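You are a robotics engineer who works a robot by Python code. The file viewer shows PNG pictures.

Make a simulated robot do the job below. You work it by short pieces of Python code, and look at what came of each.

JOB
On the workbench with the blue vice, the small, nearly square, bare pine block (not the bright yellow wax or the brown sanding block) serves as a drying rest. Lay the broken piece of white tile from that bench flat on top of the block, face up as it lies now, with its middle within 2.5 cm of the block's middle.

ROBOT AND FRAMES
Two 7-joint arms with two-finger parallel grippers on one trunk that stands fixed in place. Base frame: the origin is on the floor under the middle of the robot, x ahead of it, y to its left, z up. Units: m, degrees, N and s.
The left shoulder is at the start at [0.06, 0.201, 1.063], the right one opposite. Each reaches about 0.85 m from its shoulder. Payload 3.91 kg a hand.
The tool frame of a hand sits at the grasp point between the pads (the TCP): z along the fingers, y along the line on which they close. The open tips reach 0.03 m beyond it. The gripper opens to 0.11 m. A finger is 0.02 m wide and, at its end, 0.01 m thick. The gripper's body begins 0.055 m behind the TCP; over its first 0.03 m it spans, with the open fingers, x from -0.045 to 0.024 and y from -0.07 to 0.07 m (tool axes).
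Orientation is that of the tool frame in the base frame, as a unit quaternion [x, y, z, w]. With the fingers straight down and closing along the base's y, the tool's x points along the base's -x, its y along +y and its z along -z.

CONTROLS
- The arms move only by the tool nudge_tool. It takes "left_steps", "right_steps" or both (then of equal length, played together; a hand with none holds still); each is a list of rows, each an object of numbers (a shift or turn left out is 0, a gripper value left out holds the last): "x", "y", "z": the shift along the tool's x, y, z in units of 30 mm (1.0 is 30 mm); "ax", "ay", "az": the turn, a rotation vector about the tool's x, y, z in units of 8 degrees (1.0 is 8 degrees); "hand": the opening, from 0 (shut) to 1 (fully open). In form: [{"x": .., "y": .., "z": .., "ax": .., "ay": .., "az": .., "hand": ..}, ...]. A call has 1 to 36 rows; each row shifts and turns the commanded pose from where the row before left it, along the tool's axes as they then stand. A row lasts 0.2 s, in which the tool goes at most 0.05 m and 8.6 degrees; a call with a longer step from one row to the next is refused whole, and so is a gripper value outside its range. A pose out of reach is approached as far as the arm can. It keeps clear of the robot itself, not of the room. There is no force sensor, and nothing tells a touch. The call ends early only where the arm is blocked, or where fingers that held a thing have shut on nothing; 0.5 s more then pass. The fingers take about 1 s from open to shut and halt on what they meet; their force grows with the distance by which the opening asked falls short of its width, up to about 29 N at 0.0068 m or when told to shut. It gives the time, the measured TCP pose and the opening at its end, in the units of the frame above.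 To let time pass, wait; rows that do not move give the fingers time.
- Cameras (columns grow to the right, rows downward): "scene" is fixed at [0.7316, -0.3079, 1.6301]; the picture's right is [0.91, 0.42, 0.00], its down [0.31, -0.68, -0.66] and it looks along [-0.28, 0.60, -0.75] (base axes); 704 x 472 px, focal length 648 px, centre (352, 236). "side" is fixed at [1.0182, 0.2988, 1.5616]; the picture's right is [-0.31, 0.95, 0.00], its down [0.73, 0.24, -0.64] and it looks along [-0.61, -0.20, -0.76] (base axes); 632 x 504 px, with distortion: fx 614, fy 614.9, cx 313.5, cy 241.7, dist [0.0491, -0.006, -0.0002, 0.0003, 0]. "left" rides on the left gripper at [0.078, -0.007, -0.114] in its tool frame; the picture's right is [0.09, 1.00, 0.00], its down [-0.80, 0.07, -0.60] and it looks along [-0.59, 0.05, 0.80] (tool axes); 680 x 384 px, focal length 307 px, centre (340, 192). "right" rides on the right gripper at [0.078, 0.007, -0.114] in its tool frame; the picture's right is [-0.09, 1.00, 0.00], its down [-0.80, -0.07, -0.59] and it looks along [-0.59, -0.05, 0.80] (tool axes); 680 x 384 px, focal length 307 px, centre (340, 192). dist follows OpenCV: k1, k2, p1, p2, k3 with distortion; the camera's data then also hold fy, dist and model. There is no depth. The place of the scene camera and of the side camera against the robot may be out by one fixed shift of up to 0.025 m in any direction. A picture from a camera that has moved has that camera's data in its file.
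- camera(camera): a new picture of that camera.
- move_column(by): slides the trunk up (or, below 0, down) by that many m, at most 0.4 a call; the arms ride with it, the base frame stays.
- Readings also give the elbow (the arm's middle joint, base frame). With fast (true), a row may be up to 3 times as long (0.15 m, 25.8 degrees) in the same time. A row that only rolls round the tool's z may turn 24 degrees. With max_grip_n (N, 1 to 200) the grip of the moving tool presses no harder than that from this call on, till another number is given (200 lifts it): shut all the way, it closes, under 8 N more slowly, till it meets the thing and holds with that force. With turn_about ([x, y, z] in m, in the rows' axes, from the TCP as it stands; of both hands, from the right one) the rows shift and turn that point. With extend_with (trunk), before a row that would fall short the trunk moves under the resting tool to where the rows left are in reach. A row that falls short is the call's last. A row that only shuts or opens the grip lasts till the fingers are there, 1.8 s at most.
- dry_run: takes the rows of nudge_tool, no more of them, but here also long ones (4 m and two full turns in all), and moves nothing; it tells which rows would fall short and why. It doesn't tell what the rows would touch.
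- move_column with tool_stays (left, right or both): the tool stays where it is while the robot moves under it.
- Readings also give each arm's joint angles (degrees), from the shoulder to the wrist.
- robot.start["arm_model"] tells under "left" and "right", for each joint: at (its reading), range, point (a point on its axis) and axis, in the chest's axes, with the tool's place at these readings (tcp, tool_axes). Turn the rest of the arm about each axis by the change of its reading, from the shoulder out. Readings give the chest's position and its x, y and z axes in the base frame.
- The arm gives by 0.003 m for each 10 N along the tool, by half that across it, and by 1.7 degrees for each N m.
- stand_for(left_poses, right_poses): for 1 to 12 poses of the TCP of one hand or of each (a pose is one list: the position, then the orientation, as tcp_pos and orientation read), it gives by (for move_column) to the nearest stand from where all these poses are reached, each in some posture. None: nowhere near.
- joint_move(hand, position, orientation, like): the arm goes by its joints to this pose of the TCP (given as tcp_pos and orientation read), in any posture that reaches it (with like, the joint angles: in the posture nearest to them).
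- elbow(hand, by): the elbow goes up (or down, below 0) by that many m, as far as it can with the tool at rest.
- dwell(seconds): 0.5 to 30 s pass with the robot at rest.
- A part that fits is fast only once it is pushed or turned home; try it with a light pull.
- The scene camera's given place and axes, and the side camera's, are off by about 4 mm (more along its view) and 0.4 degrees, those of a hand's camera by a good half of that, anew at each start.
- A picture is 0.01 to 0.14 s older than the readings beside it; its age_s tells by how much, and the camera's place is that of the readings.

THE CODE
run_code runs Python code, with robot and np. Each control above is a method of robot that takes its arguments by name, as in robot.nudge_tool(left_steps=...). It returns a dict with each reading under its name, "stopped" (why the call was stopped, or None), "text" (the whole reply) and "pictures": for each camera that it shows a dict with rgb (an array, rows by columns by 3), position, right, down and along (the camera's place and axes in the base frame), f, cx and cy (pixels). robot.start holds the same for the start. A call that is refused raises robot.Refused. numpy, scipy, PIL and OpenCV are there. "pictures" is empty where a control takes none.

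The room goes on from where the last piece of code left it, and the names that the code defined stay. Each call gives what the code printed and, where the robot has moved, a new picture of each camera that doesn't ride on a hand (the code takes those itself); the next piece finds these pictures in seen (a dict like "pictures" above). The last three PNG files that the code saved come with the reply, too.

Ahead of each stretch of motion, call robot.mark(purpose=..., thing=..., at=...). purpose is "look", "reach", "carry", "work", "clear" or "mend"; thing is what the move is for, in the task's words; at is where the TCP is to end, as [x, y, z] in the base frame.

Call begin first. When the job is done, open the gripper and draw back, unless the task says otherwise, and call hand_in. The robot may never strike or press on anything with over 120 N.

Request:
begin()

```text
The code runs in /workdir/runs/start0.
t: 0.0
left_tcp_pos: [0.3571, 0.2669, 1.1746]
left_orientation: [0.0, 1.0, 0.0, -0.001]
left_grip_width: 0.1099
left_joint angles: [-6.4, -2.0, 2.7, 95.3, -19.7, 90.0, 9.7]
left_elbow: [0.0476, 0.3155, 1.3802]
right_tcp_pos: [0.4337, -0.1058, 1.1219]
right_orientation: [0.0, 1.0, 0.0, -0.001]
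right_grip_width: 0.1101
right_joint angles: [-22.8, 20.4, 4.0, 88.7, -19.5, 80.9, 31.5]
right_elbow: [0.1679, -0.2673, 1.3768]
trunk travel left (down, up): [-0.507, 0.083]
chest position: [0.0015, -0.0002, 1.0643]
chest axes: [[1.0, 0.0, -0.0013], [0.0, 1.0, -0.0004], [0.0013, 0.0004, 1.0]]
at 0 s; pictures: scene, side
```

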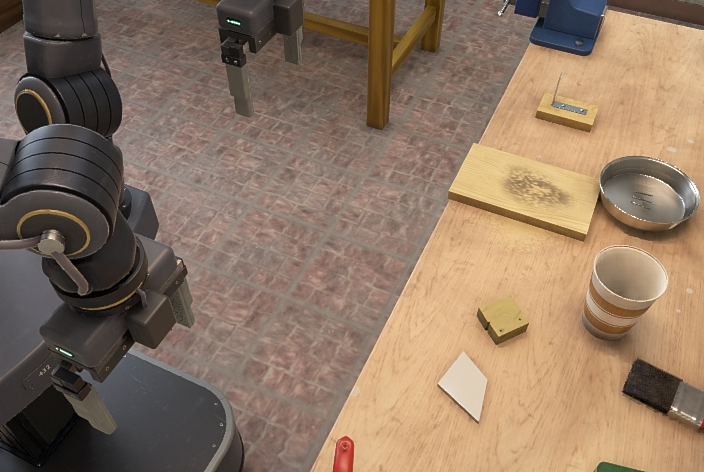

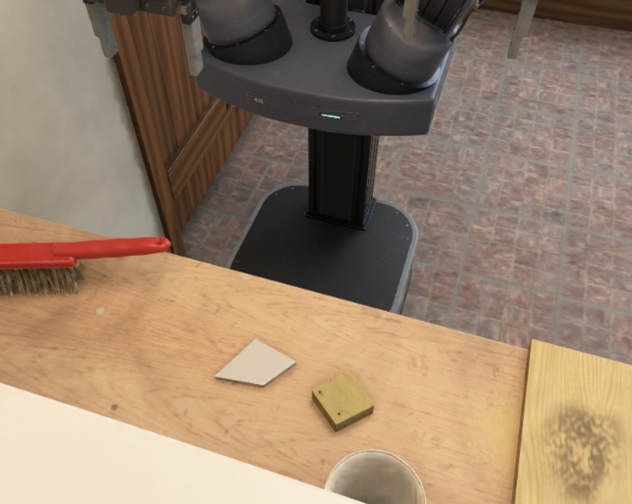

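```python
from PIL import Image
import cv2
s=robot.start
print(s.keys())
for k,p in s['pictures'].items():
    print(k,{a:(b if a!='rgb' else b.shape) for a,b in p.items()})
print(s['arm_model'])
pics={}
for c in ['scene','side','left','right']:
    r=robot.camera(camera=c)
    pics[c]=r['pictures'][c]
    print(c,{a:(b if a!='rgb' else b.shape) for a,b in pics[c].items()})
def crop(p,box,sc,name):
    im=Image.fromarray(p['rgb']).crop(box)
    im=im.resize((im.width*sc,im.height*sc),Image.BICUBIC); im.save(name)
crop(pics['scene'],(420,280,560,440),6,'a.png')
crop(pics['side'],(200,320,390,450),6,'b.png')
Image.fromarray(np.vstack([pics['left']['rgb'],pics['right']['rgb']])).save('c.png')
```

```text
dict_keys(['stopped', 'text', 't', 'left_tcp_pos', 'left_orientation', 'left_grip_width', 'left_joint angles', 'left_elbow', 'right_tcp_pos', 'right_orientation', 'right_grip_width', 'right_joint angles', 'right_elbow', 'trunk travel left (down, up)', 'chest position', 'chest axes', 'pictures', 'arm_model'])
scene {'position': array([ 0.7316, -0.3079,  1.6301]), 'right': array([0.9085, 0.4179, 0.    ]), 'down': array([ 0.3127, -0.6797, -0.6635]), 'along': array([-0.2773,  0.6028, -0.7482]), 'f': 648.4, 'cx': 352.0, 'cy': 236.0, 'age_s': 0.078, 'rgb': (472, 704, 3)}
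right {'position': array([ 0.355 , -0.0992,  1.2358]), 'right': array([ 0.0882,  0.9961, -0.0011]), 'down': array([ 0.802 , -0.0703,  0.5932]), 'along': array([ 0.5908, -0.0531, -0.805 ]), 'f': 307.0, 'cx': 340.0, 'cy': 192.0, 'age_s': 0.105, 'rgb': (384, 680, 3)}
left {'position': array([0.2792, 0.2597, 1.2879]), 'right': array([-0.0872,  0.9962,  0.001 ]), 'down': array([0.8011, 0.0696, 0.5945]), 'along': array([ 0.5922,  0.0526, -0.8041]), 'f': 307.0, 'cx': 340.0, 'cy': 192.0, 'age_s': 0.093, 'rgb': (384, 680, 3)}
side {'position': array([1.0182, 0.2988, 1.5616]), 'right': array([-0.3108,  0.9505,  0.    ]), 'down': array([ 0.727 ,  0.2378, -0.6441]), 'along': array([-0.6122, -0.2002, -0.7649]), 'f': 614.0, 'cx': 313.5, 'cy': 241.7, 'fy': 614.9, 'dist': array([ 0.0491, -0.006 , -0.0002,  0.0003,  0.    ]), 'model': 'radial', 'age_s': 0.1, 'rgb': (504, 632, 3)}
{'left': {'at': [-6.45, -2.02, 2.67, 95.26, -19.7, 90.04, 9.67], 'range': [[-129.0, 129.0], [-84.0, 118.0], [-147.0, 147.0], [2.0, 152.0], [-164.0, 164.0], [-115.0, 115.0], [-172.0, 172.0]], 'point': [[0.0588, 0.1459, -0.1508], [0.0586, 0.201, 0.0004], [0.0549, 0.2361, 0.0954], [0.0463, 0.318, 0.3173], [0.1447, 0.3012, 0.3175], [0.3539, 0.2656, 0.318], [0.354, 0.2656, 0.248]], 'axis': [[-0.0013, 0.3426, 0.9395], [0.1128, 0.9335, -0.3403], [0.0363, -0.3461, -0.9375], [0.1589, 0.9282, -0.3365], [-0.9858, 0.1679, -0.0023], [0.1679, 0.9858, 0.0007], [-0.0017, -0.0004, 1.0]], 'slides': [False, False, False, False, False, False, False], 'tcp': [0.3542, 0.2657, 0.113], 'tool_axes': [[-1.0, -0.0001, -0.0017], [-0.0001, 1.0, 0.0004], [0.0017, 0.0004, -1.0]]}, 'right': {'at': [-22.84, 20.35, 3.99, 88.7, -19.47, 80.86, 31.48], 'range': [[-129.0, 129.0], [-84.0, 118.0], [-147.0, 147.0], [2.0, 152.0], [-164.0, 164.0], [-115.0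, 115.0], [-172.0, 172.0]], 'point': [[0.0588, -0.1465, -0.1509], [0.0586, -0.2018, 0.0002], [0.0909, -0.2216, 0.0943], [0.1665, -0.2677, 0.3137], [0.2506, -0.2162, 0.298], [0.4293, -0.1068, 0.2647], [0.4294, -0.1067, 0.1947]], 'axis': [[0.0013, 0.3432, -0.9393], [-0.3886, 0.8656, 0.3158], [0.3193, -0.195, 0.9274], [-0.4478, 0.8314, 0.329], [0.8422, 0.5158, -0.1571], [-0.5223, 0.8528, -0.0003], [0.0016, 0.0006, -1.0]], 'slides': [False, False, False, False, False, False, False], 'tcp': [0.4296, -0.1066, 0.0597], 'tool_axes': [[-1.0, 0.0, -0.0016], [0.0, 1.0, 0.0006], [0.0016, 0.0006, -1.0]]}}
scene {'position': array([ 0.7316, -0.3079,  1.6301]), 'right': array([0.9085, 0.4179, 0.    ]), 'down': array([ 0.3127, -0.6797, -0.6635]), 'along': array([-0.2773,  0.6028, -0.7482]), 'f': 648.4, 'cx': 352.0, 'cy': 236.0, 'age_s': 0.078, 'rgb': (472, 704, 3)}
side {'position': array([1.0182, 0.2988, 1.5616]), 'right': array([-0.3108,  0.9505,  0.    ]), 'down': array([ 0.727 ,  0.2378, -0.6441]), 'along': array([-0.6122, -0.2002, -0.7649]), 'f': 614.0, 'cx': 313.5, 'cy': 241.7, 'fy': 614.9, 'dist': array([ 0.0491, -0.006 , -0.0002,  0.0003,  0.    ]), 'model': 'radial', 'age_s': 0.1, 'rgb': (504, 632, 3)}
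left {'position': array([0.2792, 0.2597, 1.2879]), 'right': array([-0.0872,  0.9962,  0.001 ]), 'down': array([0.8011, 0.0696, 0.5945]), 'along': array([ 0.5922,  0.0526, -0.8041]), 'f': 307.0, 'cx': 340.0, 'cy': 192.0, 'age_s': 0.093, 'rgb': (384, 680, 3)}
right {'position': array([ 0.355 , -0.0992,  1.2358]), 'right': array([ 0.0882,  0.9961, -0.0011]), 'down': array([ 0.802 , -0.0703,  0.5932]), 'along': array([ 0.5908, -0.0531, -0.805 ]), 'f': 307.0, 'cx': 340.0, 'cy': 192.0, 'age_s': 0.105, 'rgb': (384, 680, 3)}
at 0 s; pictures: a.png, b.png, c.png
```

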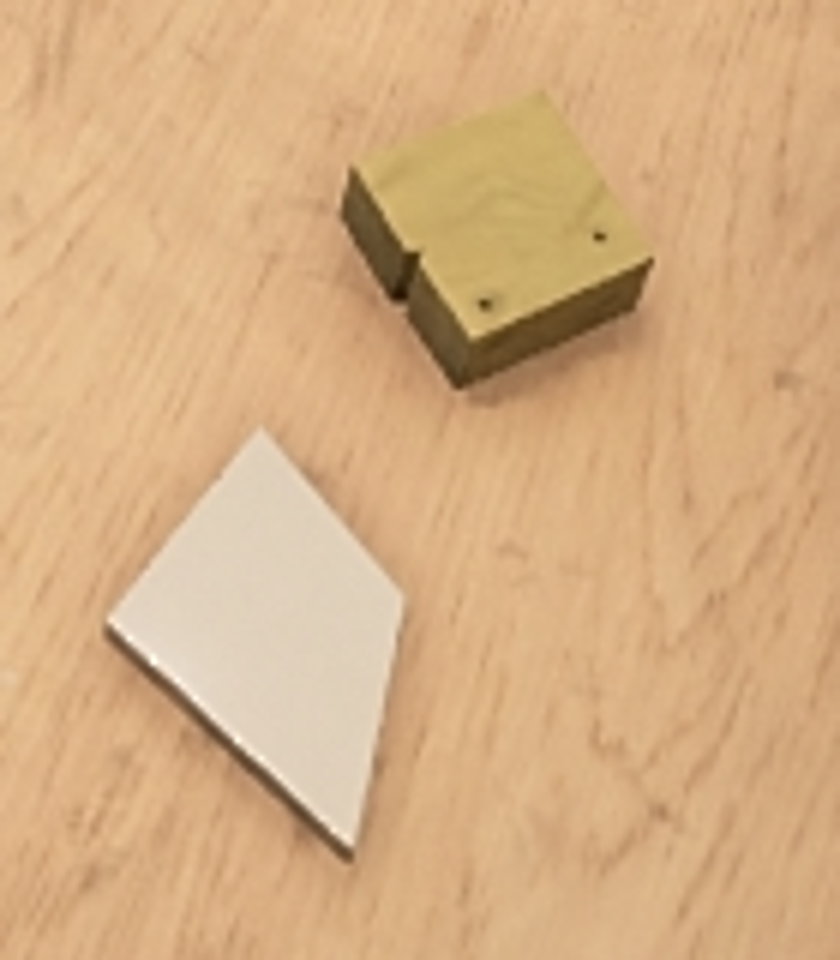

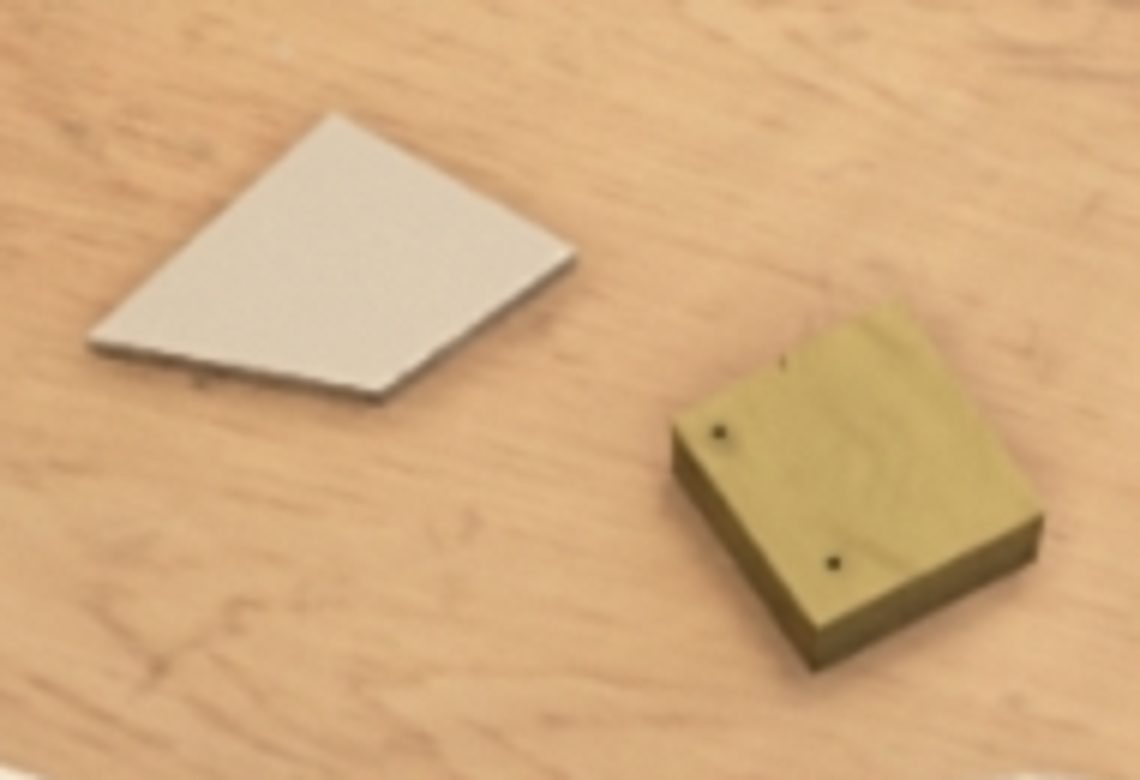

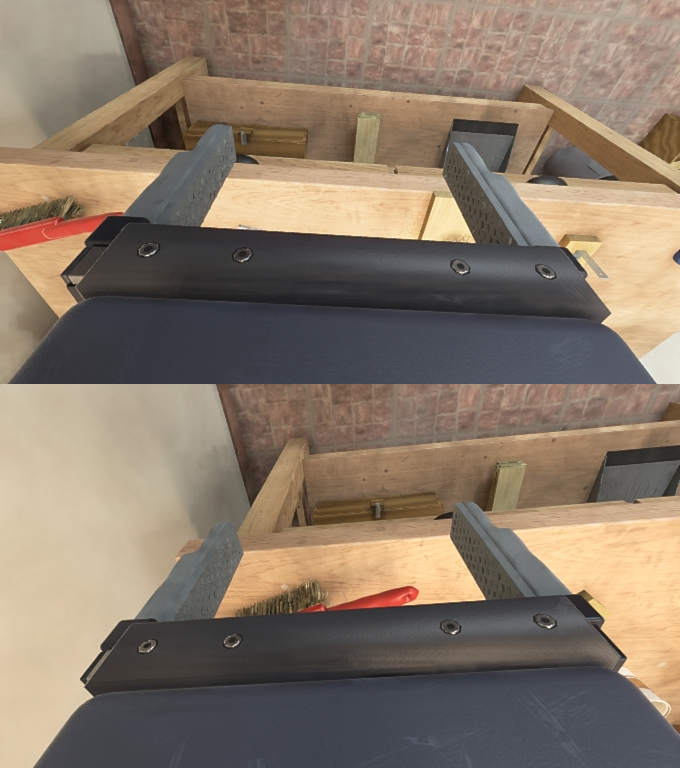

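```python
def ray(p,u,v):
    fy=p.get('fy',p['f'])
    if 'dist' in p:
        K=np.array([[p['f'],0,p['cx']],[0,fy,p['cy']],[0,0,1]])
        x,y=cv2.undistortPoints(np.array([[[u,v]]],float),K,np.array(p['dist']))[0,0]
    else:
        x=(u-p['cx'])/p['f'];y=(v-p['cy'])/fy
    d=np.array(p['along'])+x*np.array(p['right'])+y*np.array(p['down'])
    return np.array(p['position']),d/np.linalg.norm(d)
def proj(p,X):
    d=np.array(X)-p['position']; z=d@p['along']; x=d@p['right']/z; y=d@p['down']/z
    if 'dist' in p:
        k1,k2,p1,p2,k3=p['dist']; r2=x*x+y*y; g=1+k1*r2+k2*r2**2+k3*r2**3
        x,y=x*g+2*p1*x*y+p2*(r2+2*x*x),y*g+p1*(r2+2*y*y)+2*p2*x*y
    return np.array([p['cx']+p['f']*x,p['cy']+p.get('fy',p['f'])*y])
def tri(rs):
    A=np.zeros((3,3));b=np.zeros(3)
    for o,d in rs:
        M=np.eye(3)-np.outer(d,d);A+=M;b+=M@o
    X=np.linalg.solve(A,b)
    return X,[np.linalg.norm(np.cross(X-o,d)) for o,d in rs]
def onz(p,u,v,z):
    o,d=ray(p,u,v); return o+d*(z-o[2])/d[2]
A=lambda u,v:(420+u/6-.5,280+v/6-.5)
B=lambda u,v:(200+u/6-.5,320+v/6-.5)
pts={'T_a':(A(105,622),B(335,111)),'T_b':(A(261,427),B(577,250)),'T_c':(A(405,598),B(381,393)),'T_d':(A(353,850),B(88,339)),
'B_1':(A(352,165),B(895,298)),'B_2':(A(543,90),B(1044,514)),'B_3':(A(654,259),B(819,627)),'B_4':(A(473,341),B(673,425)),
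'h1':(A(486,303),B(719,432)),'h2':(A(600,236),B(834,563)),'B3bot':(A(636,309),B(816,673)),'B4bot':(A(459,389),B(673,470))}
P={}
for k,(a,b) in pts.items():
    X,e=tri([ray(pics['scene'],*a),ray(pics['side'],*b)]);P[k]=X
    print(k,X.round(4),np.round(e,4))
crop(pics['scene'],(0,0,704,472),2,'a.png')
crop(pics['side'],(0,0,632,504),2,'b.png')
```

```text
T_a [0.6591 0.1039 0.8963] [0.0014 0.0014]
T_b [0.6741 0.1626 0.8966] [0.0013 0.0013]
T_c [0.715  0.136  0.8953] [0.0011 0.0011]
T_d [0.7221 0.0765 0.8958] [0.001 0.001]
B_1 [0.6721 0.228  0.9102] [0.0017 0.0017]
B_2 [0.7058 0.2671 0.9091] [0.0013 0.0013]
B_3 [0.7403 0.2329 0.9084] [0.0018 0.0018]
B_4 [0.7102 0.1949 0.9087] [0.0014 0.0014]
h1 [0.71  0.204 0.911] [0.0015 0.0015]
h2 [0.7281 0.2323 0.9103] [0.0015 0.0015]
B3bot [0.7404 0.2329 0.8882] [0.0017 0.0017]
B4bot [0.7103 0.1948 0.8896] [0.0015 0.0015]
at 0 s; pictures: a.png, b.png
```

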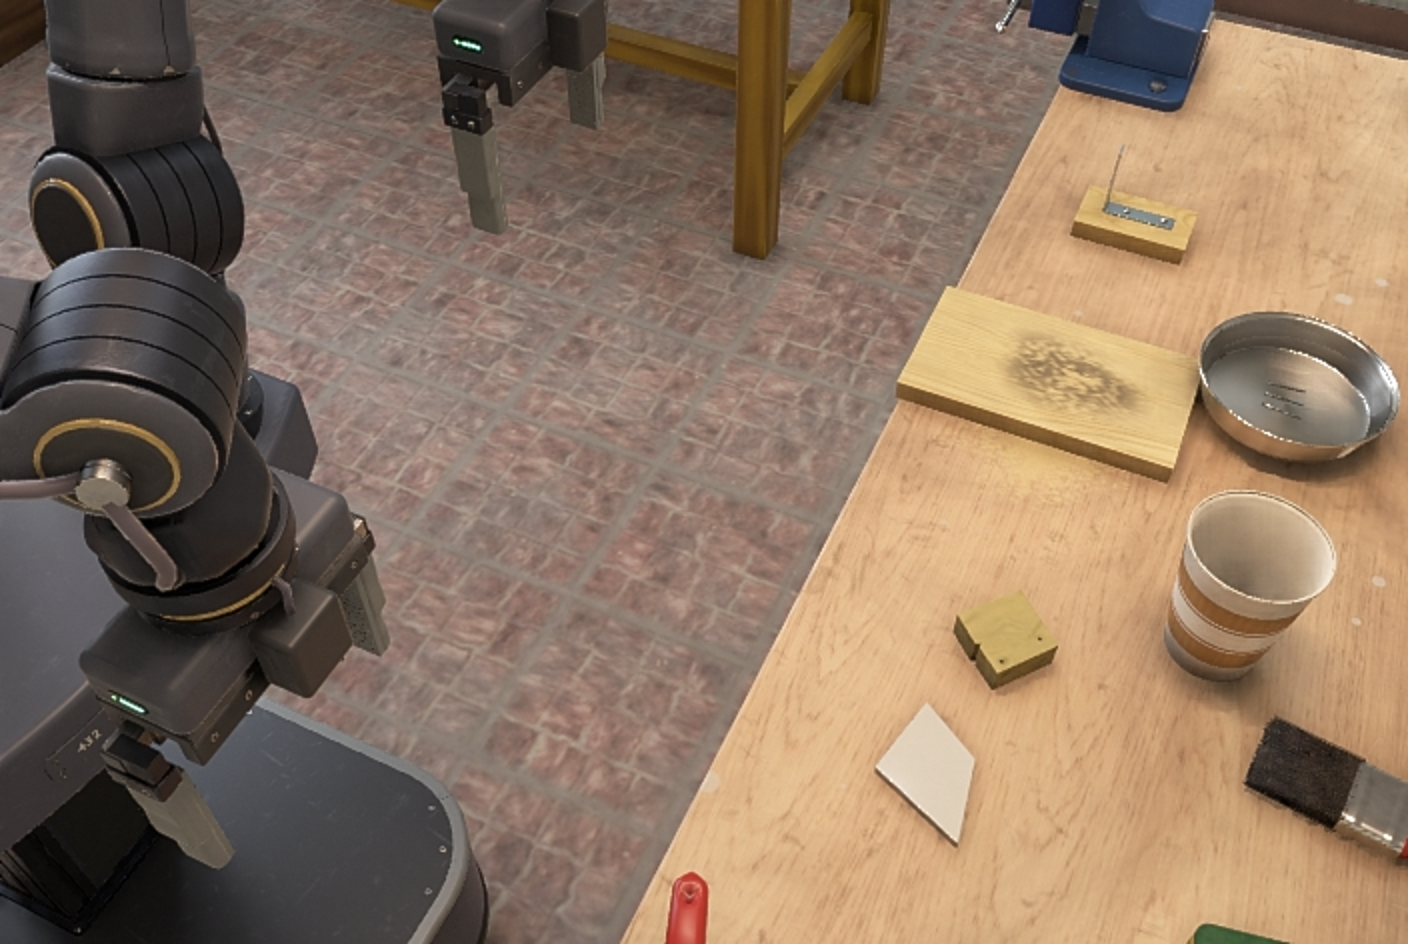

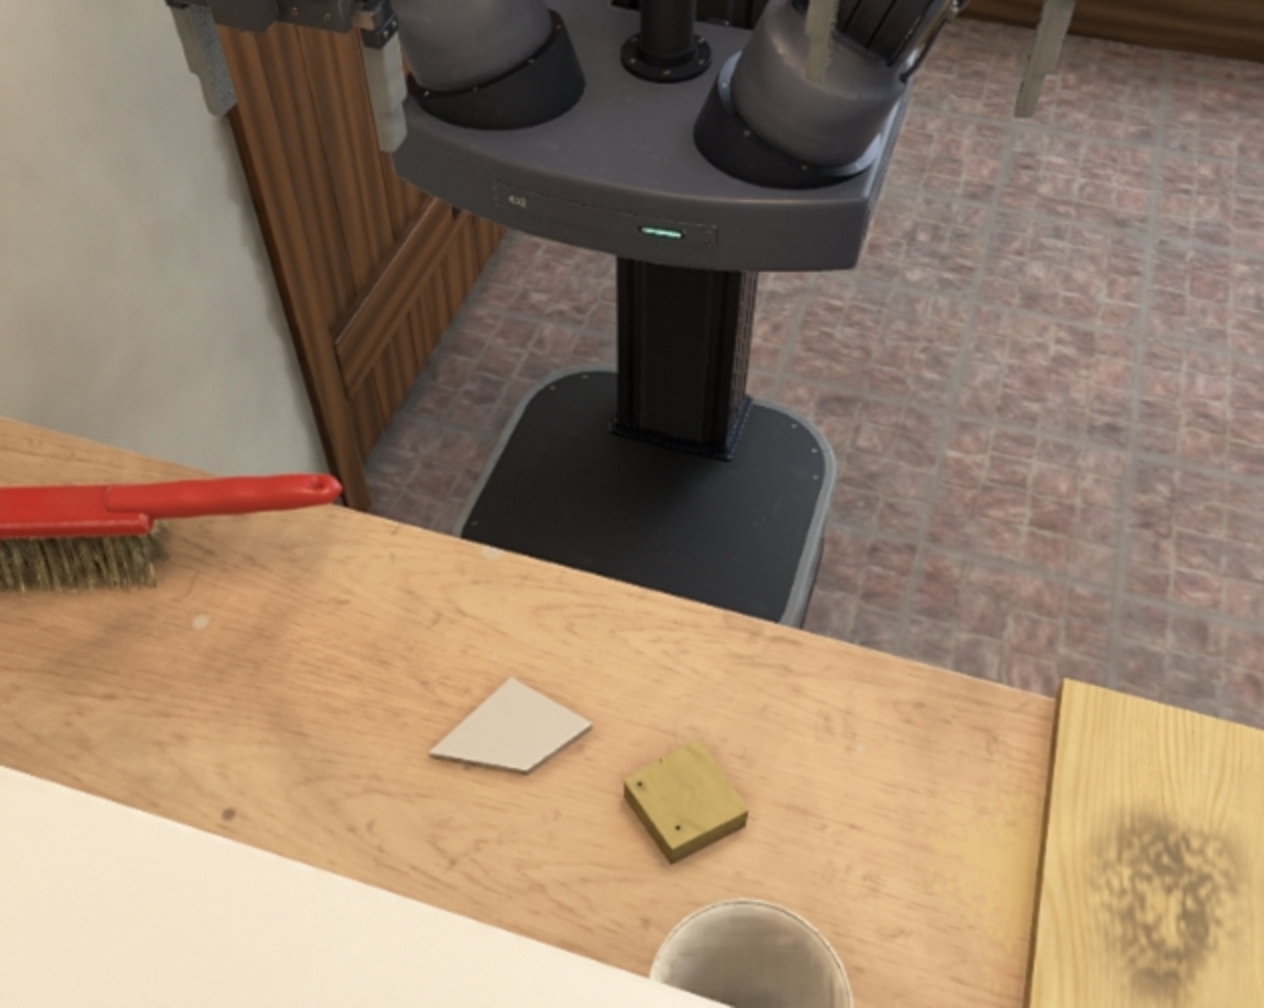

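```python
from scipy.spatial.transform import Rotation as R
from PIL import ImageDraw
def tips(pos,q,w):
    Rm=R.from_quat(q).as_matrix(); out=[]
    for sy in (-1,1):
        out.append([np.array(pos)+Rm@np.array([sx*0.01,sy*(w/2+t),0.03]) for sx,t in ((-1,0),(1,0),(1,0.01),(-1,0.01))])
    return out
def view(p,c,half,sc,polys=[],shift=np.zeros(3),grid=True):
    box=(int(c[0])-half,int(c[1])-half,int(c[0])+half,int(c[1])+half)
    im=Image.fromarray(p['rgb']).crop(box).resize((2*half*sc,2*half*sc),Image.BICUBIC)
    d=ImageDraw.Draw(im)
    for poly in polys:
        q=[tuple((proj(p,X+shift)-box[:2]+.5)*sc) for X in poly]
        d.line(q+[q[0]],fill=(255,0,0),width=1)
    d.text((2,2),str(box[:2]),fill=(255,255,0))
    return im
def sheet(ims,n,name):
    w,h=ims[0].size; S=Image.new('RGB',(w*n,h*((len(ims)+n-1)//n)))
    for i,im in enumerate(ims): S.paste(im,((i%n)*w,(i//n)*h))
    S.save(name)
TP=tips(s['right_tcp_pos'],s['right_orientation'],0.11)+tips(s['left_tcp_pos'],s['left_orientation'],0.11)
for cam,nm in (('scene','a.png'),('side','b.png')):
    ims=[view(pics[cam],proj(pics[cam],np.mean(t,0)),35,8,[t]) for t in TP]
    sheet(ims,2,nm)
ims=[]
for cam,tt in (('right',TP[:2]),('left',TP[2:])):
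    ims+=[view(pics[cam],proj(pics[cam],np.mean(t,0)),35,8,[t]) for t in tt]
sheet(ims,2,'c.png')
```

```text
at 0 s; pictures: a.png, b.png, c.png
```

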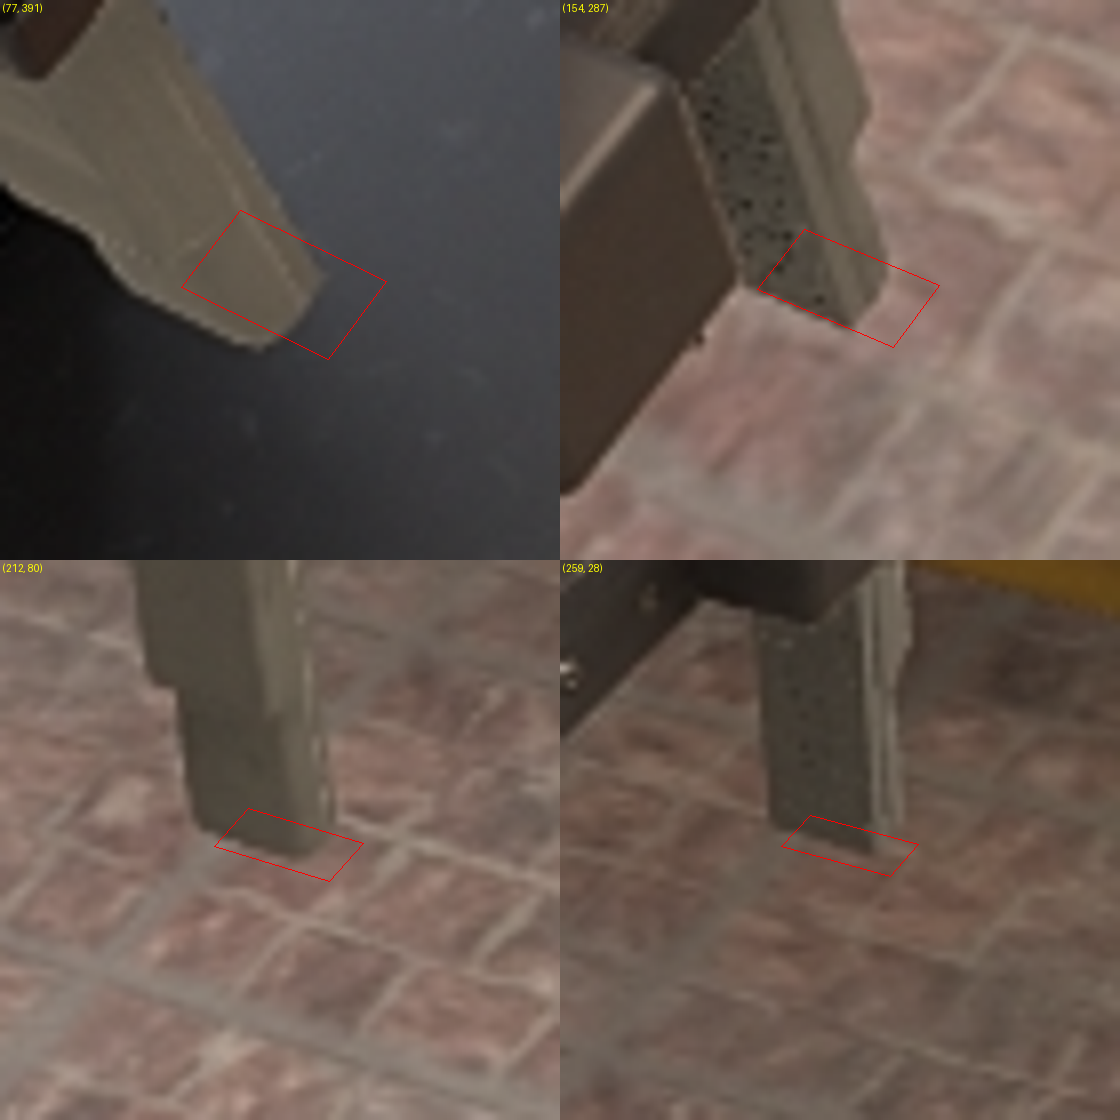

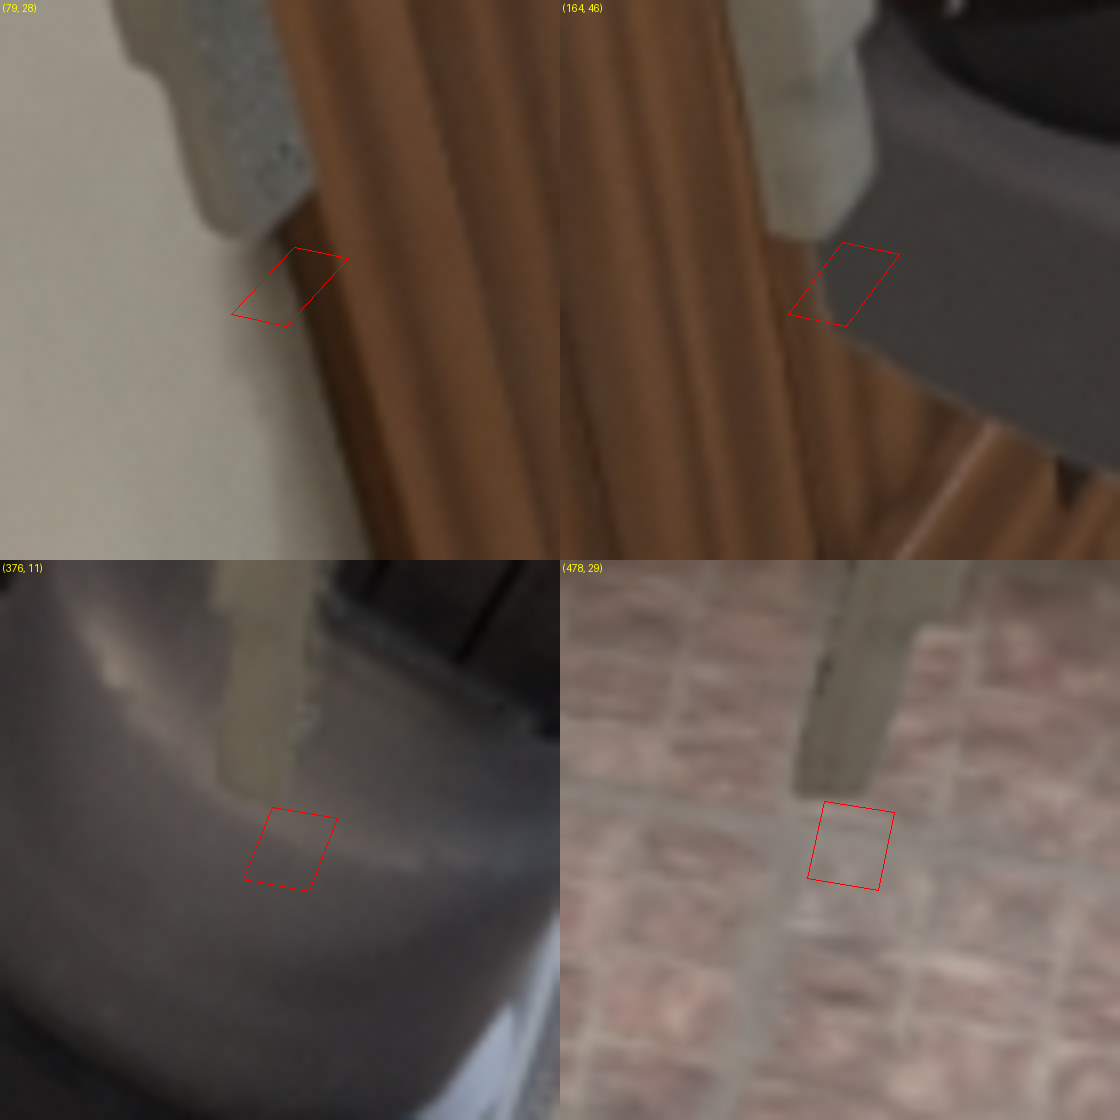

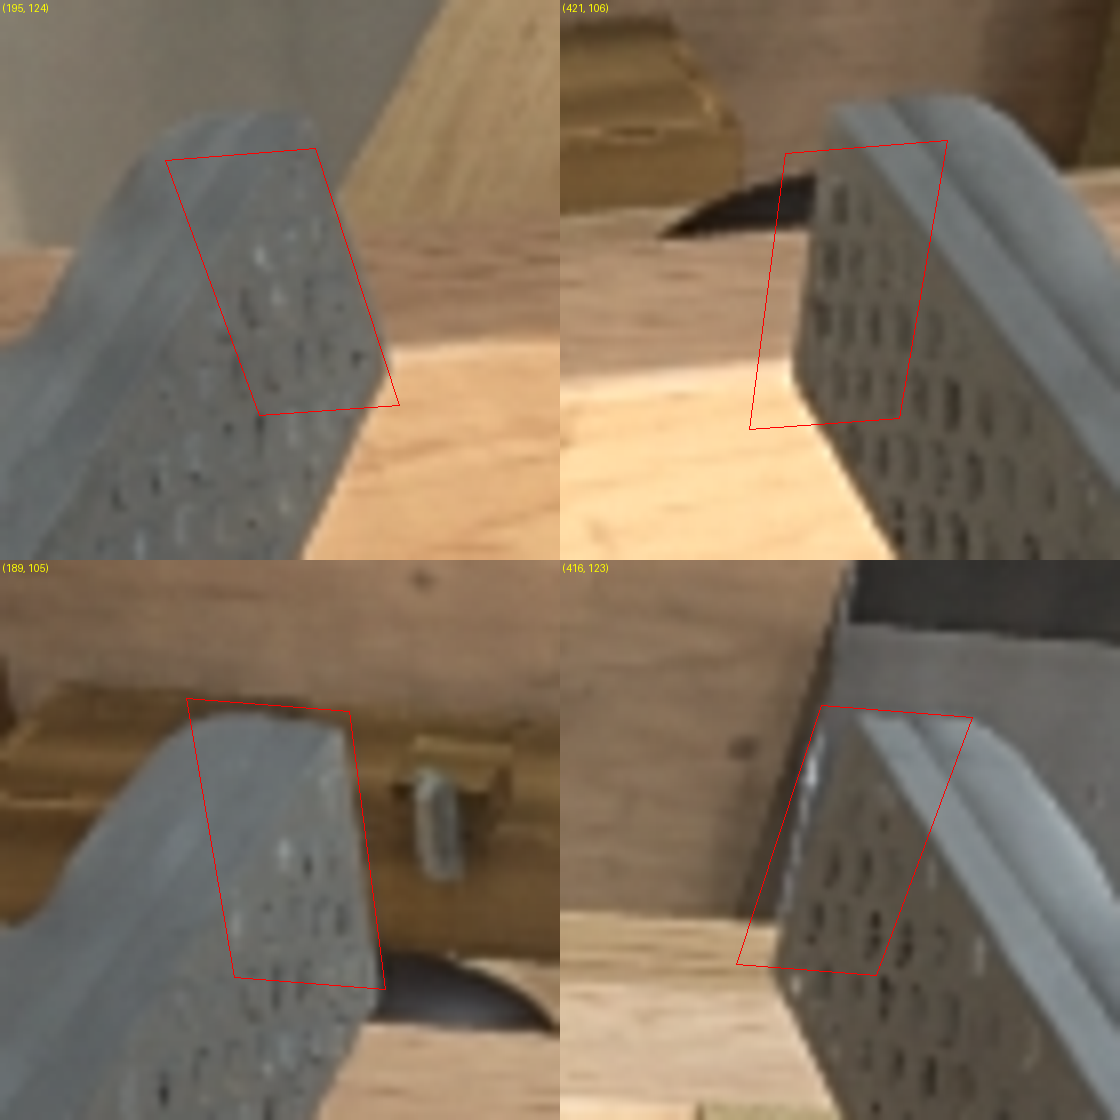

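```python
C=lambda o,u,v,sc=8:(o[0]+u/sc-.5,o[1]+v/sc-.5)
sc_t=[C((77,391),325,277),C((154,287),290,328),C((212,80),337,266),C((259,28),313,293)]
sd_t=[C((79,28),255,242),C((164,46),210,234),C((376,11),283,243),C((478,29),233,235)]
D=[]
for t,a,b in zip(TP,sc_t,sd_t):
    X,e=tri([ray(pics['scene'],*a),ray(pics['side'],*b)]); D.append(t[0]-X)
    print(t[0].round(4),(t[0]-X).round(4),np.round(e,4))
sh=np.mean(D,0);print(sh)
Q={k:v+sh for k,v in P.items()}
for k in Q: print(k,Q[k].round(4))
def centroid(V):
    V=np.array(V)[:,:2];x,y=V.T;c=x*np.roll(y,-1)-np.roll(x,-1)*y;Ar=c.sum()/2
    return np.array([((x+np.roll(x,-1))*c).sum(),((y+np.roll(y,-1))*c).sum()])/(6*Ar),abs(Ar)
tc,ar=centroid([Q['T_'+k] for k in 'abcd']);bc,_=centroid([Q['B_'+k] for k in '1234']);print(tc,ar,bc)
def ori(yaw,tilt=0):
    # yaw about base z of the fingers-down pose; tilt>0: fingers point forward
    return R.from_euler('z',yaw,degrees=True)*R.from_euler('y',-tilt,degrees=True)*R.from_quat([0,1,0,0])
zt=Q['B3bot'][2]
for tilt in (0,5,10,15):
    q=list(ori(-28.3,tilt).as_quat())
    poses=[[*tc,zt+0.031,*q],[*tc,zt+0.09,*q],[*bc,zt+0.052,*q],[*bc,zt+0.1,*q]]
    print(tilt,ori(-28.3,tilt).as_matrix()[:,2].round(2),robot.stand_for(left_poses=[[float(x) for x in p] for p in poses])['text'])
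# cup rim, brush
print(tri([ray(pics['scene'],345,441),ray(pics['side'],161,242)]))
print(onz(pics['scene'],607,318,0.889),onz(pics['scene'],630,274,1.0))
```

```text
[ 0.4436 -0.1608  1.0919] [ 0.0018  0.0046 -0.0119] [0.0018 0.0018]
[ 0.4436 -0.0508  1.0919] [ 0.0025  0.0037 -0.0106] [0.0018 0.0018]
[0.367  0.2119 1.1446] [ 0.0003  0.0068 -0.0107] [0.0023 0.0023]
[0.367  0.3219 1.1446] [ 0.0002  0.0057 -0.0102] [0.0021 0.0021]
[ 0.00117686  0.00521903 -0.01086855]
T_a [0.6603 0.1091 0.8854]
T_b [0.6753 0.1678 0.8857]
T_c [0.7161 0.1412 0.8845]
T_d [0.7233 0.0817 0.8849]
B_1 [0.6732 0.2332 0.8993]
B_2 [0.7069 0.2723 0.8983]
B_3 [0.7415 0.2381 0.8975]
B_4 [0.7114 0.2001 0.8978]
h1 [0.7112 0.2092 0.9002]
h2 [0.7292 0.2375 0.8994]
B3bot [0.7415 0.2382 0.8773]
B4bot [0.7115 0.2    0.8787]
[0.69287321 0.12331964] 0.0031733496163577693 [0.70794477 0.2359676 ]
0 [ 0.  0. -1.] by: None
5 [ 0.08 -0.04 -1.  ] by: None
10 [ 0.15 -0.08 -0.98] by: None
15 [ 0.23 -0.12 -0.97] by: 0.0
(array([ 0.60064288, -0.04129434,  0.96406406]), [np.float64(8.835111093453416e-05), np.float64(8.83511109344604e-05)])
[0.83806269 0.29878819 0.889     ] [0.8361063  0.28621881 1.        ]
at 0 s; pictures: scene, side
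```

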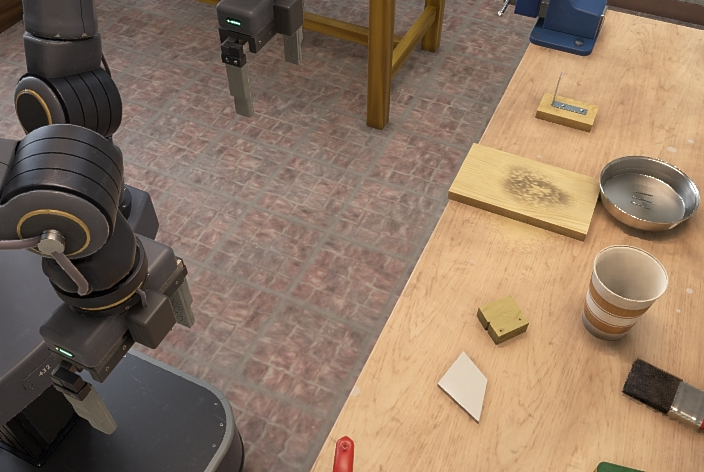

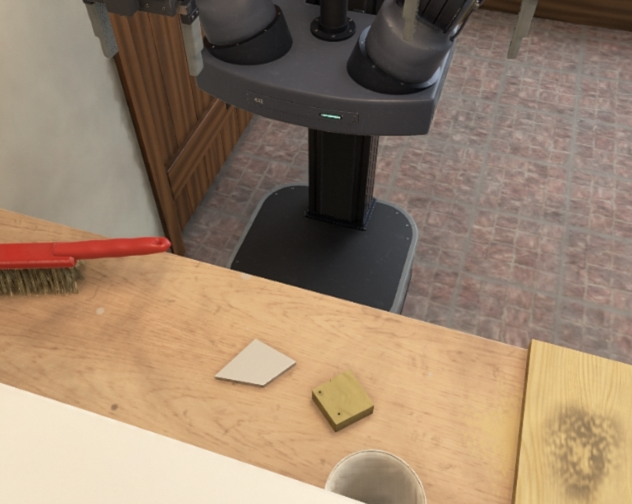

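```python
def pose_tip(xy,zlow,yaw,tilt):
    # TCP pose such that the centre of the fingertip line is over xy and the lowest tip corner is at zlow
    Rm=ori(yaw,tilt); z=Rm.as_matrix()[:,2]
    tip=np.array([xy[0],xy[1],zlow+0.01*np.sin(np.radians(abs(tilt)))])
    return tip-0.03*z,Rm
def sf(ps):
    return robot.stand_for(left_poses=[[float(x) for x in [*p,*r.as_quat()]] for p,r in ps])['text']
for tilt in (0,3,5,7,9,11,13,15,18):
    print(tilt,'grasp',sf([pose_tip(tc,zt+h,-28.3,tilt) for h in (0.001,0.05)]),
      [ (yaw,sf([pose_tip(bc,zt+0.02+h,yaw,tilt) for h in (0.001,0.03)])) for yaw in (-28.3,-14,0)])
```

```text
0 grasp by: None [(-28.3, 'by: None'), (-14, 'by: None'), (0, 'by: None')]
3 grasp by: None [(-28.3, 'by: None'), (-14, 'by: None'), (0, 'by: None')]
5 grasp by: None [(-28.3, 'by: None'), (-14, 'by: None'), (0, 'by: None')]
7 grasp by: None [(-28.3, 'by: None'), (-14, 'by: None'), (0, 'by: None')]
9 grasp by: 0.0 [(-28.3, 'by: None'), (-14, 'by: None'), (0, 'by: None')]
11 grasp by: 0.0 [(-28.3, 'by: None'), (-14, 'by: 0.0'), (0, 'by: 0.0')]
13 grasp by: 0.0 [(-28.3, 'by: 0.0'), (-14, 'by: 0.0'), (0, 'by: 0.0')]
15 grasp by: 0.0 [(-28.3, 'by: 0.0'), (-14, 'by: 0.0'), (0, 'by: 0.0')]
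18 grasp by: 0.0 [(-28.3, 'by: 0.0'), (-14, 'by: 0.0'), (0, 'by: 0.0')]
at 0 s; pictures: scene, side
```

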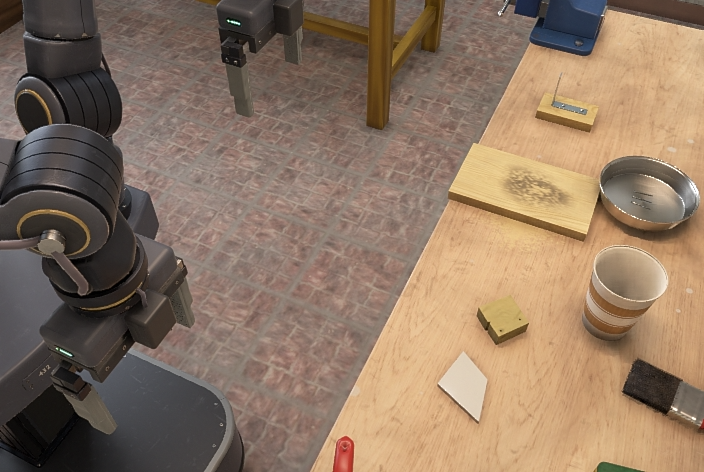

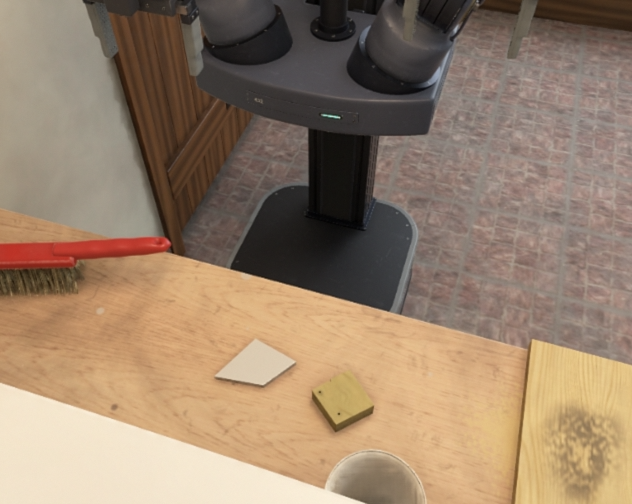

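```python
from scipy.spatial.transform import Slerp
def rows_from(p0,R0,ps,Rs,hands=None):
    rows=[];p=np.array(p0,float);Rc=R0
    for i,(pn,Rn) in enumerate(zip(ps,Rs)):
        d=Rc.inv().apply(pn-p)/0.03; a=np.degrees((Rc.inv()*Rn).as_rotvec())/8
        r=dict(x=float(d[0]),y=float(d[1]),z=float(d[2]),ax=float(a[0]),ay=float(a[1]),az=float(a[2]))
        if hands is not None: r['hand']=float(hands[i])
        rows.append(r);p=pn;Rc=Rn
    return rows
def bez(cp,u):
    cp=[np.array(c,float) for c in cp]
    while len(cp)>1: cp=[(1-u)*a+u*b for a,b in zip(cp[:-1],cp[1:])]
    return cp[0]
def path(cp,R0,R1,n,h0=None,h1=None):
    t=np.arange(1,n+1)/n; u=0.5-0.5*np.cos(np.pi*t)
    sl=Slerp([0,1],R.concatenate([R0,R1]))
    return rows_from(cp[0],R0,[bez(cp,x) for x in u],[sl(min(1,x)) for x in u],None if h0 is None else h0+(h1-h0)*u)
def cur(r): return np.array(r['left_tcp_pos']),R.from_quat(r['left_orientation'])
YAW,TILT=-28.3,15
tdir=np.array([np.cos(np.radians(YAW)),np.sin(np.radians(YAW))])
pg,Rg=pose_tip(tc+0.003*tdir,zt+0.001,YAW,TILT)
pre=pg-0.045*Rg.as_matrix()[:,2]
p0,R0=cur(s)
rows1=path([p0,pre+np.array([-0.06,0.03,0.10]),pre],R0,Rg,15,1.0,0.78)
pp,Rp=pose_tip(bc+0.003*tdir,zt+0.022,YAW,TILT)
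rows2=path([pre,pg],Rg,Rg,4)
rows3=path([pg,pg+[0,0,0.07],pp+[0,0,0.05],pp],Rg,Rp,12)
print(pre,pg,pp)
print(max(np.linalg.norm([r['x'],r['y'],r['z']])*0.03 for r in rows1))
print(robot.dry_run(left_steps=rows1+rows2+rows3)['text'])
```

```text
[0.67842332 0.1311001  0.95337939] [0.68867812 0.12557847 0.90991273] [0.70374967 0.23822643 0.93091273]
0.04704693505257815
every row is in reach
at 0 s; pictures: scene, side
```

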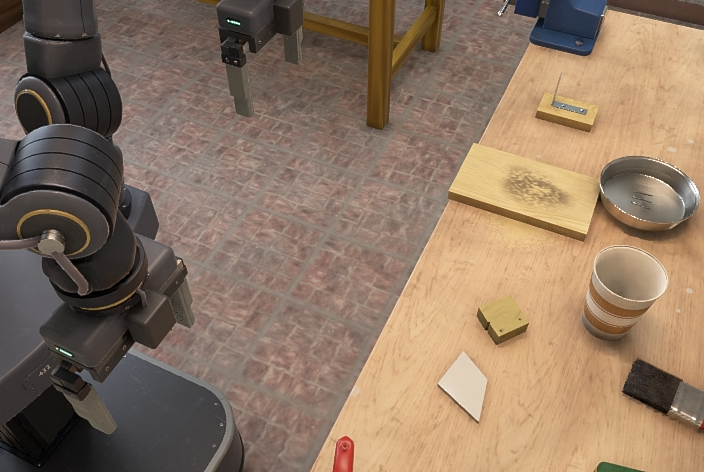

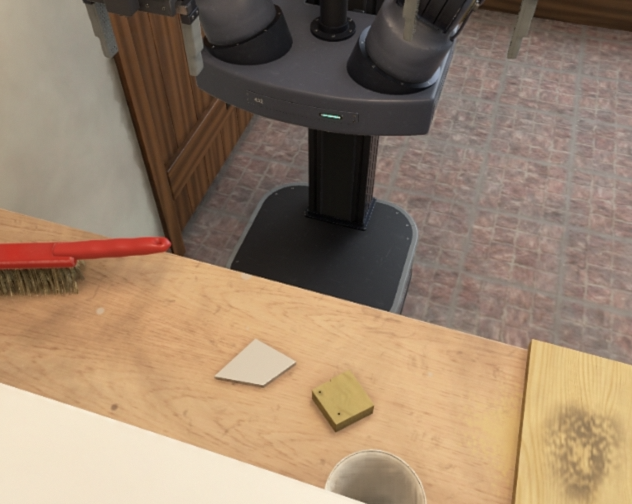

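```python
def avg(cam,n=4):
    ps=[robot.camera(camera=cam)['pictures'][cam] for _ in range(n)]
    p=dict(ps[-1]);p['rgb']=np.mean([q['rgb'] for q in ps],0).round().astype(np.uint8);return p
ref={c:avg(c) for c in ('scene','side')}
robot.mark(purpose='reach',thing='broken piece of white tile',at=[float(x) for x in pg])
r1=robot.nudge_tool(left_steps=rows1)
print(r1['text'])
p1={c:avg(c,2) for c in ('scene','side','left')}
crop(p1['left'],(0,0,680,384),2,'a.png')
```

```text
t: 4.1
left_tcp_pos: [0.6778, 0.1301, 0.9564]
left_orientation: [0.242, 0.962, -0.033, 0.125]
left_grip_width: 0.0873
left_joint angles: [-4.2, 57.1, 7.6, 54.5, -24.1, 59.0, -12.1]
left_elbow: [0.3416, 0.245, 1.2424]
right_tcp_pos: [0.4339, -0.1062, 1.1223]
right_orientation: [0.0, 1.0, 0.0, -0.001]
right_grip_width: 0.1101
right_joint angles: [-22.9, 20.2, 4.0, 88.8, -19.5, 81.0, 31.5]
right_elbow: [0.1679, -0.2673, 1.3768]
left joints allow a turn about the tool's z of: [170.0, -210.0]
trunk travel left (down, up): [-0.507, 0.083]
chest position: [0.0027, -0.0004, 1.0637]
chest axes: [[1.0, 0.0, -0.0023], [0.0, 1.0, 0.0], [0.0023, 0.0, 1.0]]
at 4 s; pictures: scene, side, a.png
```

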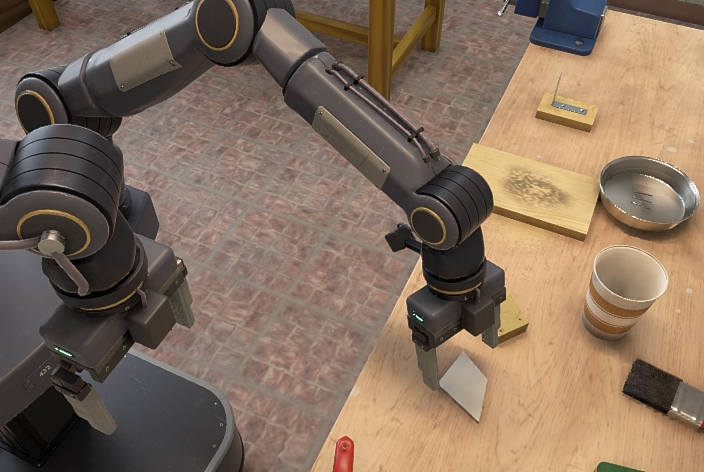

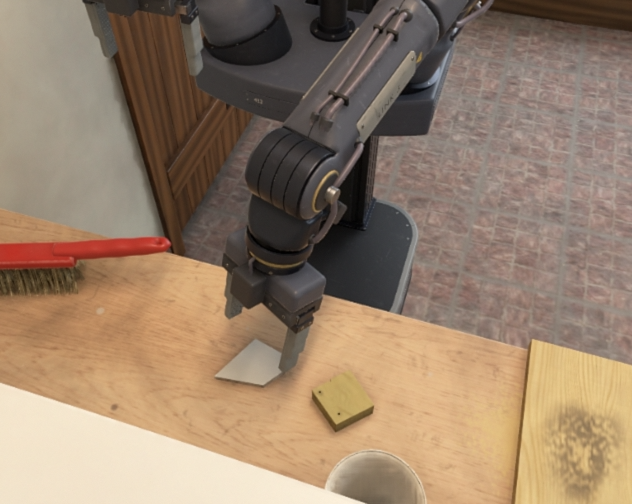

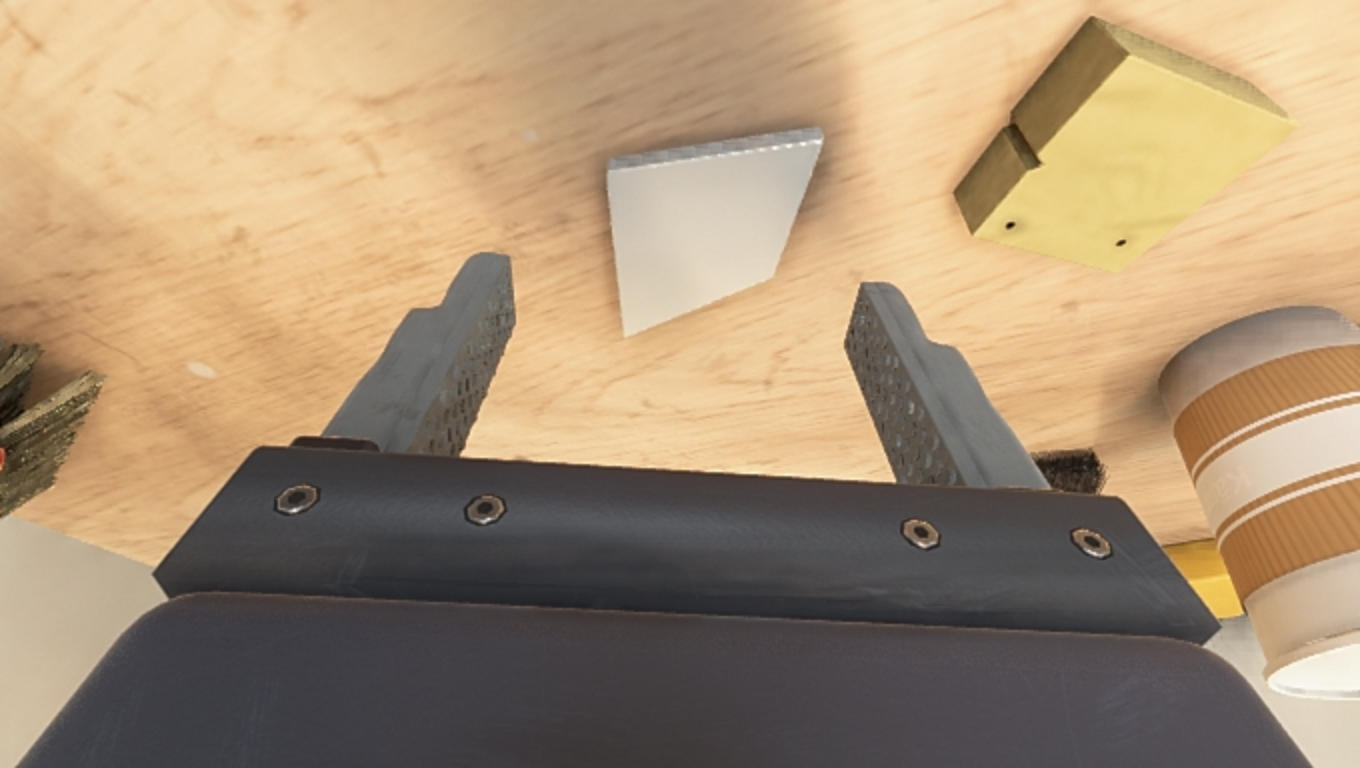

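```python
rr=robot.camera(camera='left');print(rr['text'])
print({k:v for k,v in p1['left'].items() if k!='rgb'})
T1=tips(rr['left_tcp_pos'],rr['left_orientation'],rr['left_grip_width'])
tile=[Q['T_'+k] for k in 'abcd'];blk=[Q['B_'+k] for k in '1234']
ims=[]
for cam in ('scene','side'):
    ims+=[view(p1[cam],proj(p1[cam],np.mean(t,0)-sh),20,14,[t,tile],shift=-sh) for t in T1]
sheet(ims,2,'a.png')
sheet([view(p1['left'],(355,115),70,7,[tile])],1,'b.png')
sheet([view(p1['left'],(562,90),90,4,[blk])]+[view(p1['left'],proj(p1['left'],np.mean(t,0)),30,12,[t]) for t in T1],3,'c.png')
```

```text
taken
{'position': array([0.5826, 0.1736, 1.0459]), 'right': array([ 0.3958,  0.9181, -0.0243]), 'down': array([ 0.5815, -0.2301,  0.7803]), 'along': array([ 0.7108, -0.323 , -0.6249]), 'f': 307.0, 'cx': 340.0, 'cy': 192.0, 'age_s': 0.106}
Traceback (most recent call last):
  File "code8", line 4, in <module>
    T1=tips(rr['left_tcp_pos'],rr['left_orientation'],rr['left_grip_width'])
            ~~^^^^^^^^^^^^^^^^
KeyError: 'left_tcp_pos'
at 4 s; pictures: none, as the robot has not moved
```

```python
rr=r1
print(rr['left_orientation'],Rg.as_quat(),np.degrees((Rg.inv()*cur(rr)[1]).as_rotvec()))
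T1=tips(rr['left_tcp_pos'],rr['left_orientation'],rr['left_grip_width'])
tile=[Q['T_'+k] for k in 'abcd'];blk=[Q['B_'+k] for k in '1234']
ims=[]
for cam in ('scene','side'):
    ims+=[view(p1[cam],proj(p1[cam],np.mean(t,0)-sh),20,14,[t,tile],shift=-sh) for t in T1]
sheet(ims,2,'a.png')
sheet([view(p1['left'],(355,115),70,7,[tile])],1,'b.png')
sheet([view(p1['left'],(562,90),90,4,[blk])]+[view(p1['left'],proj(p1['left'],np.mean(t,0)),30,12,[t]) for t in T1],2,'c.png')
```

```text
[0.242, 0.962, -0.033, 0.125] [ 0.24236989  0.96136348 -0.0319086   0.1265659 ] [ 0.1559754   0.15001954 -0.07995292]
at 4 s; pictures: a.png, b.png, c.png
```

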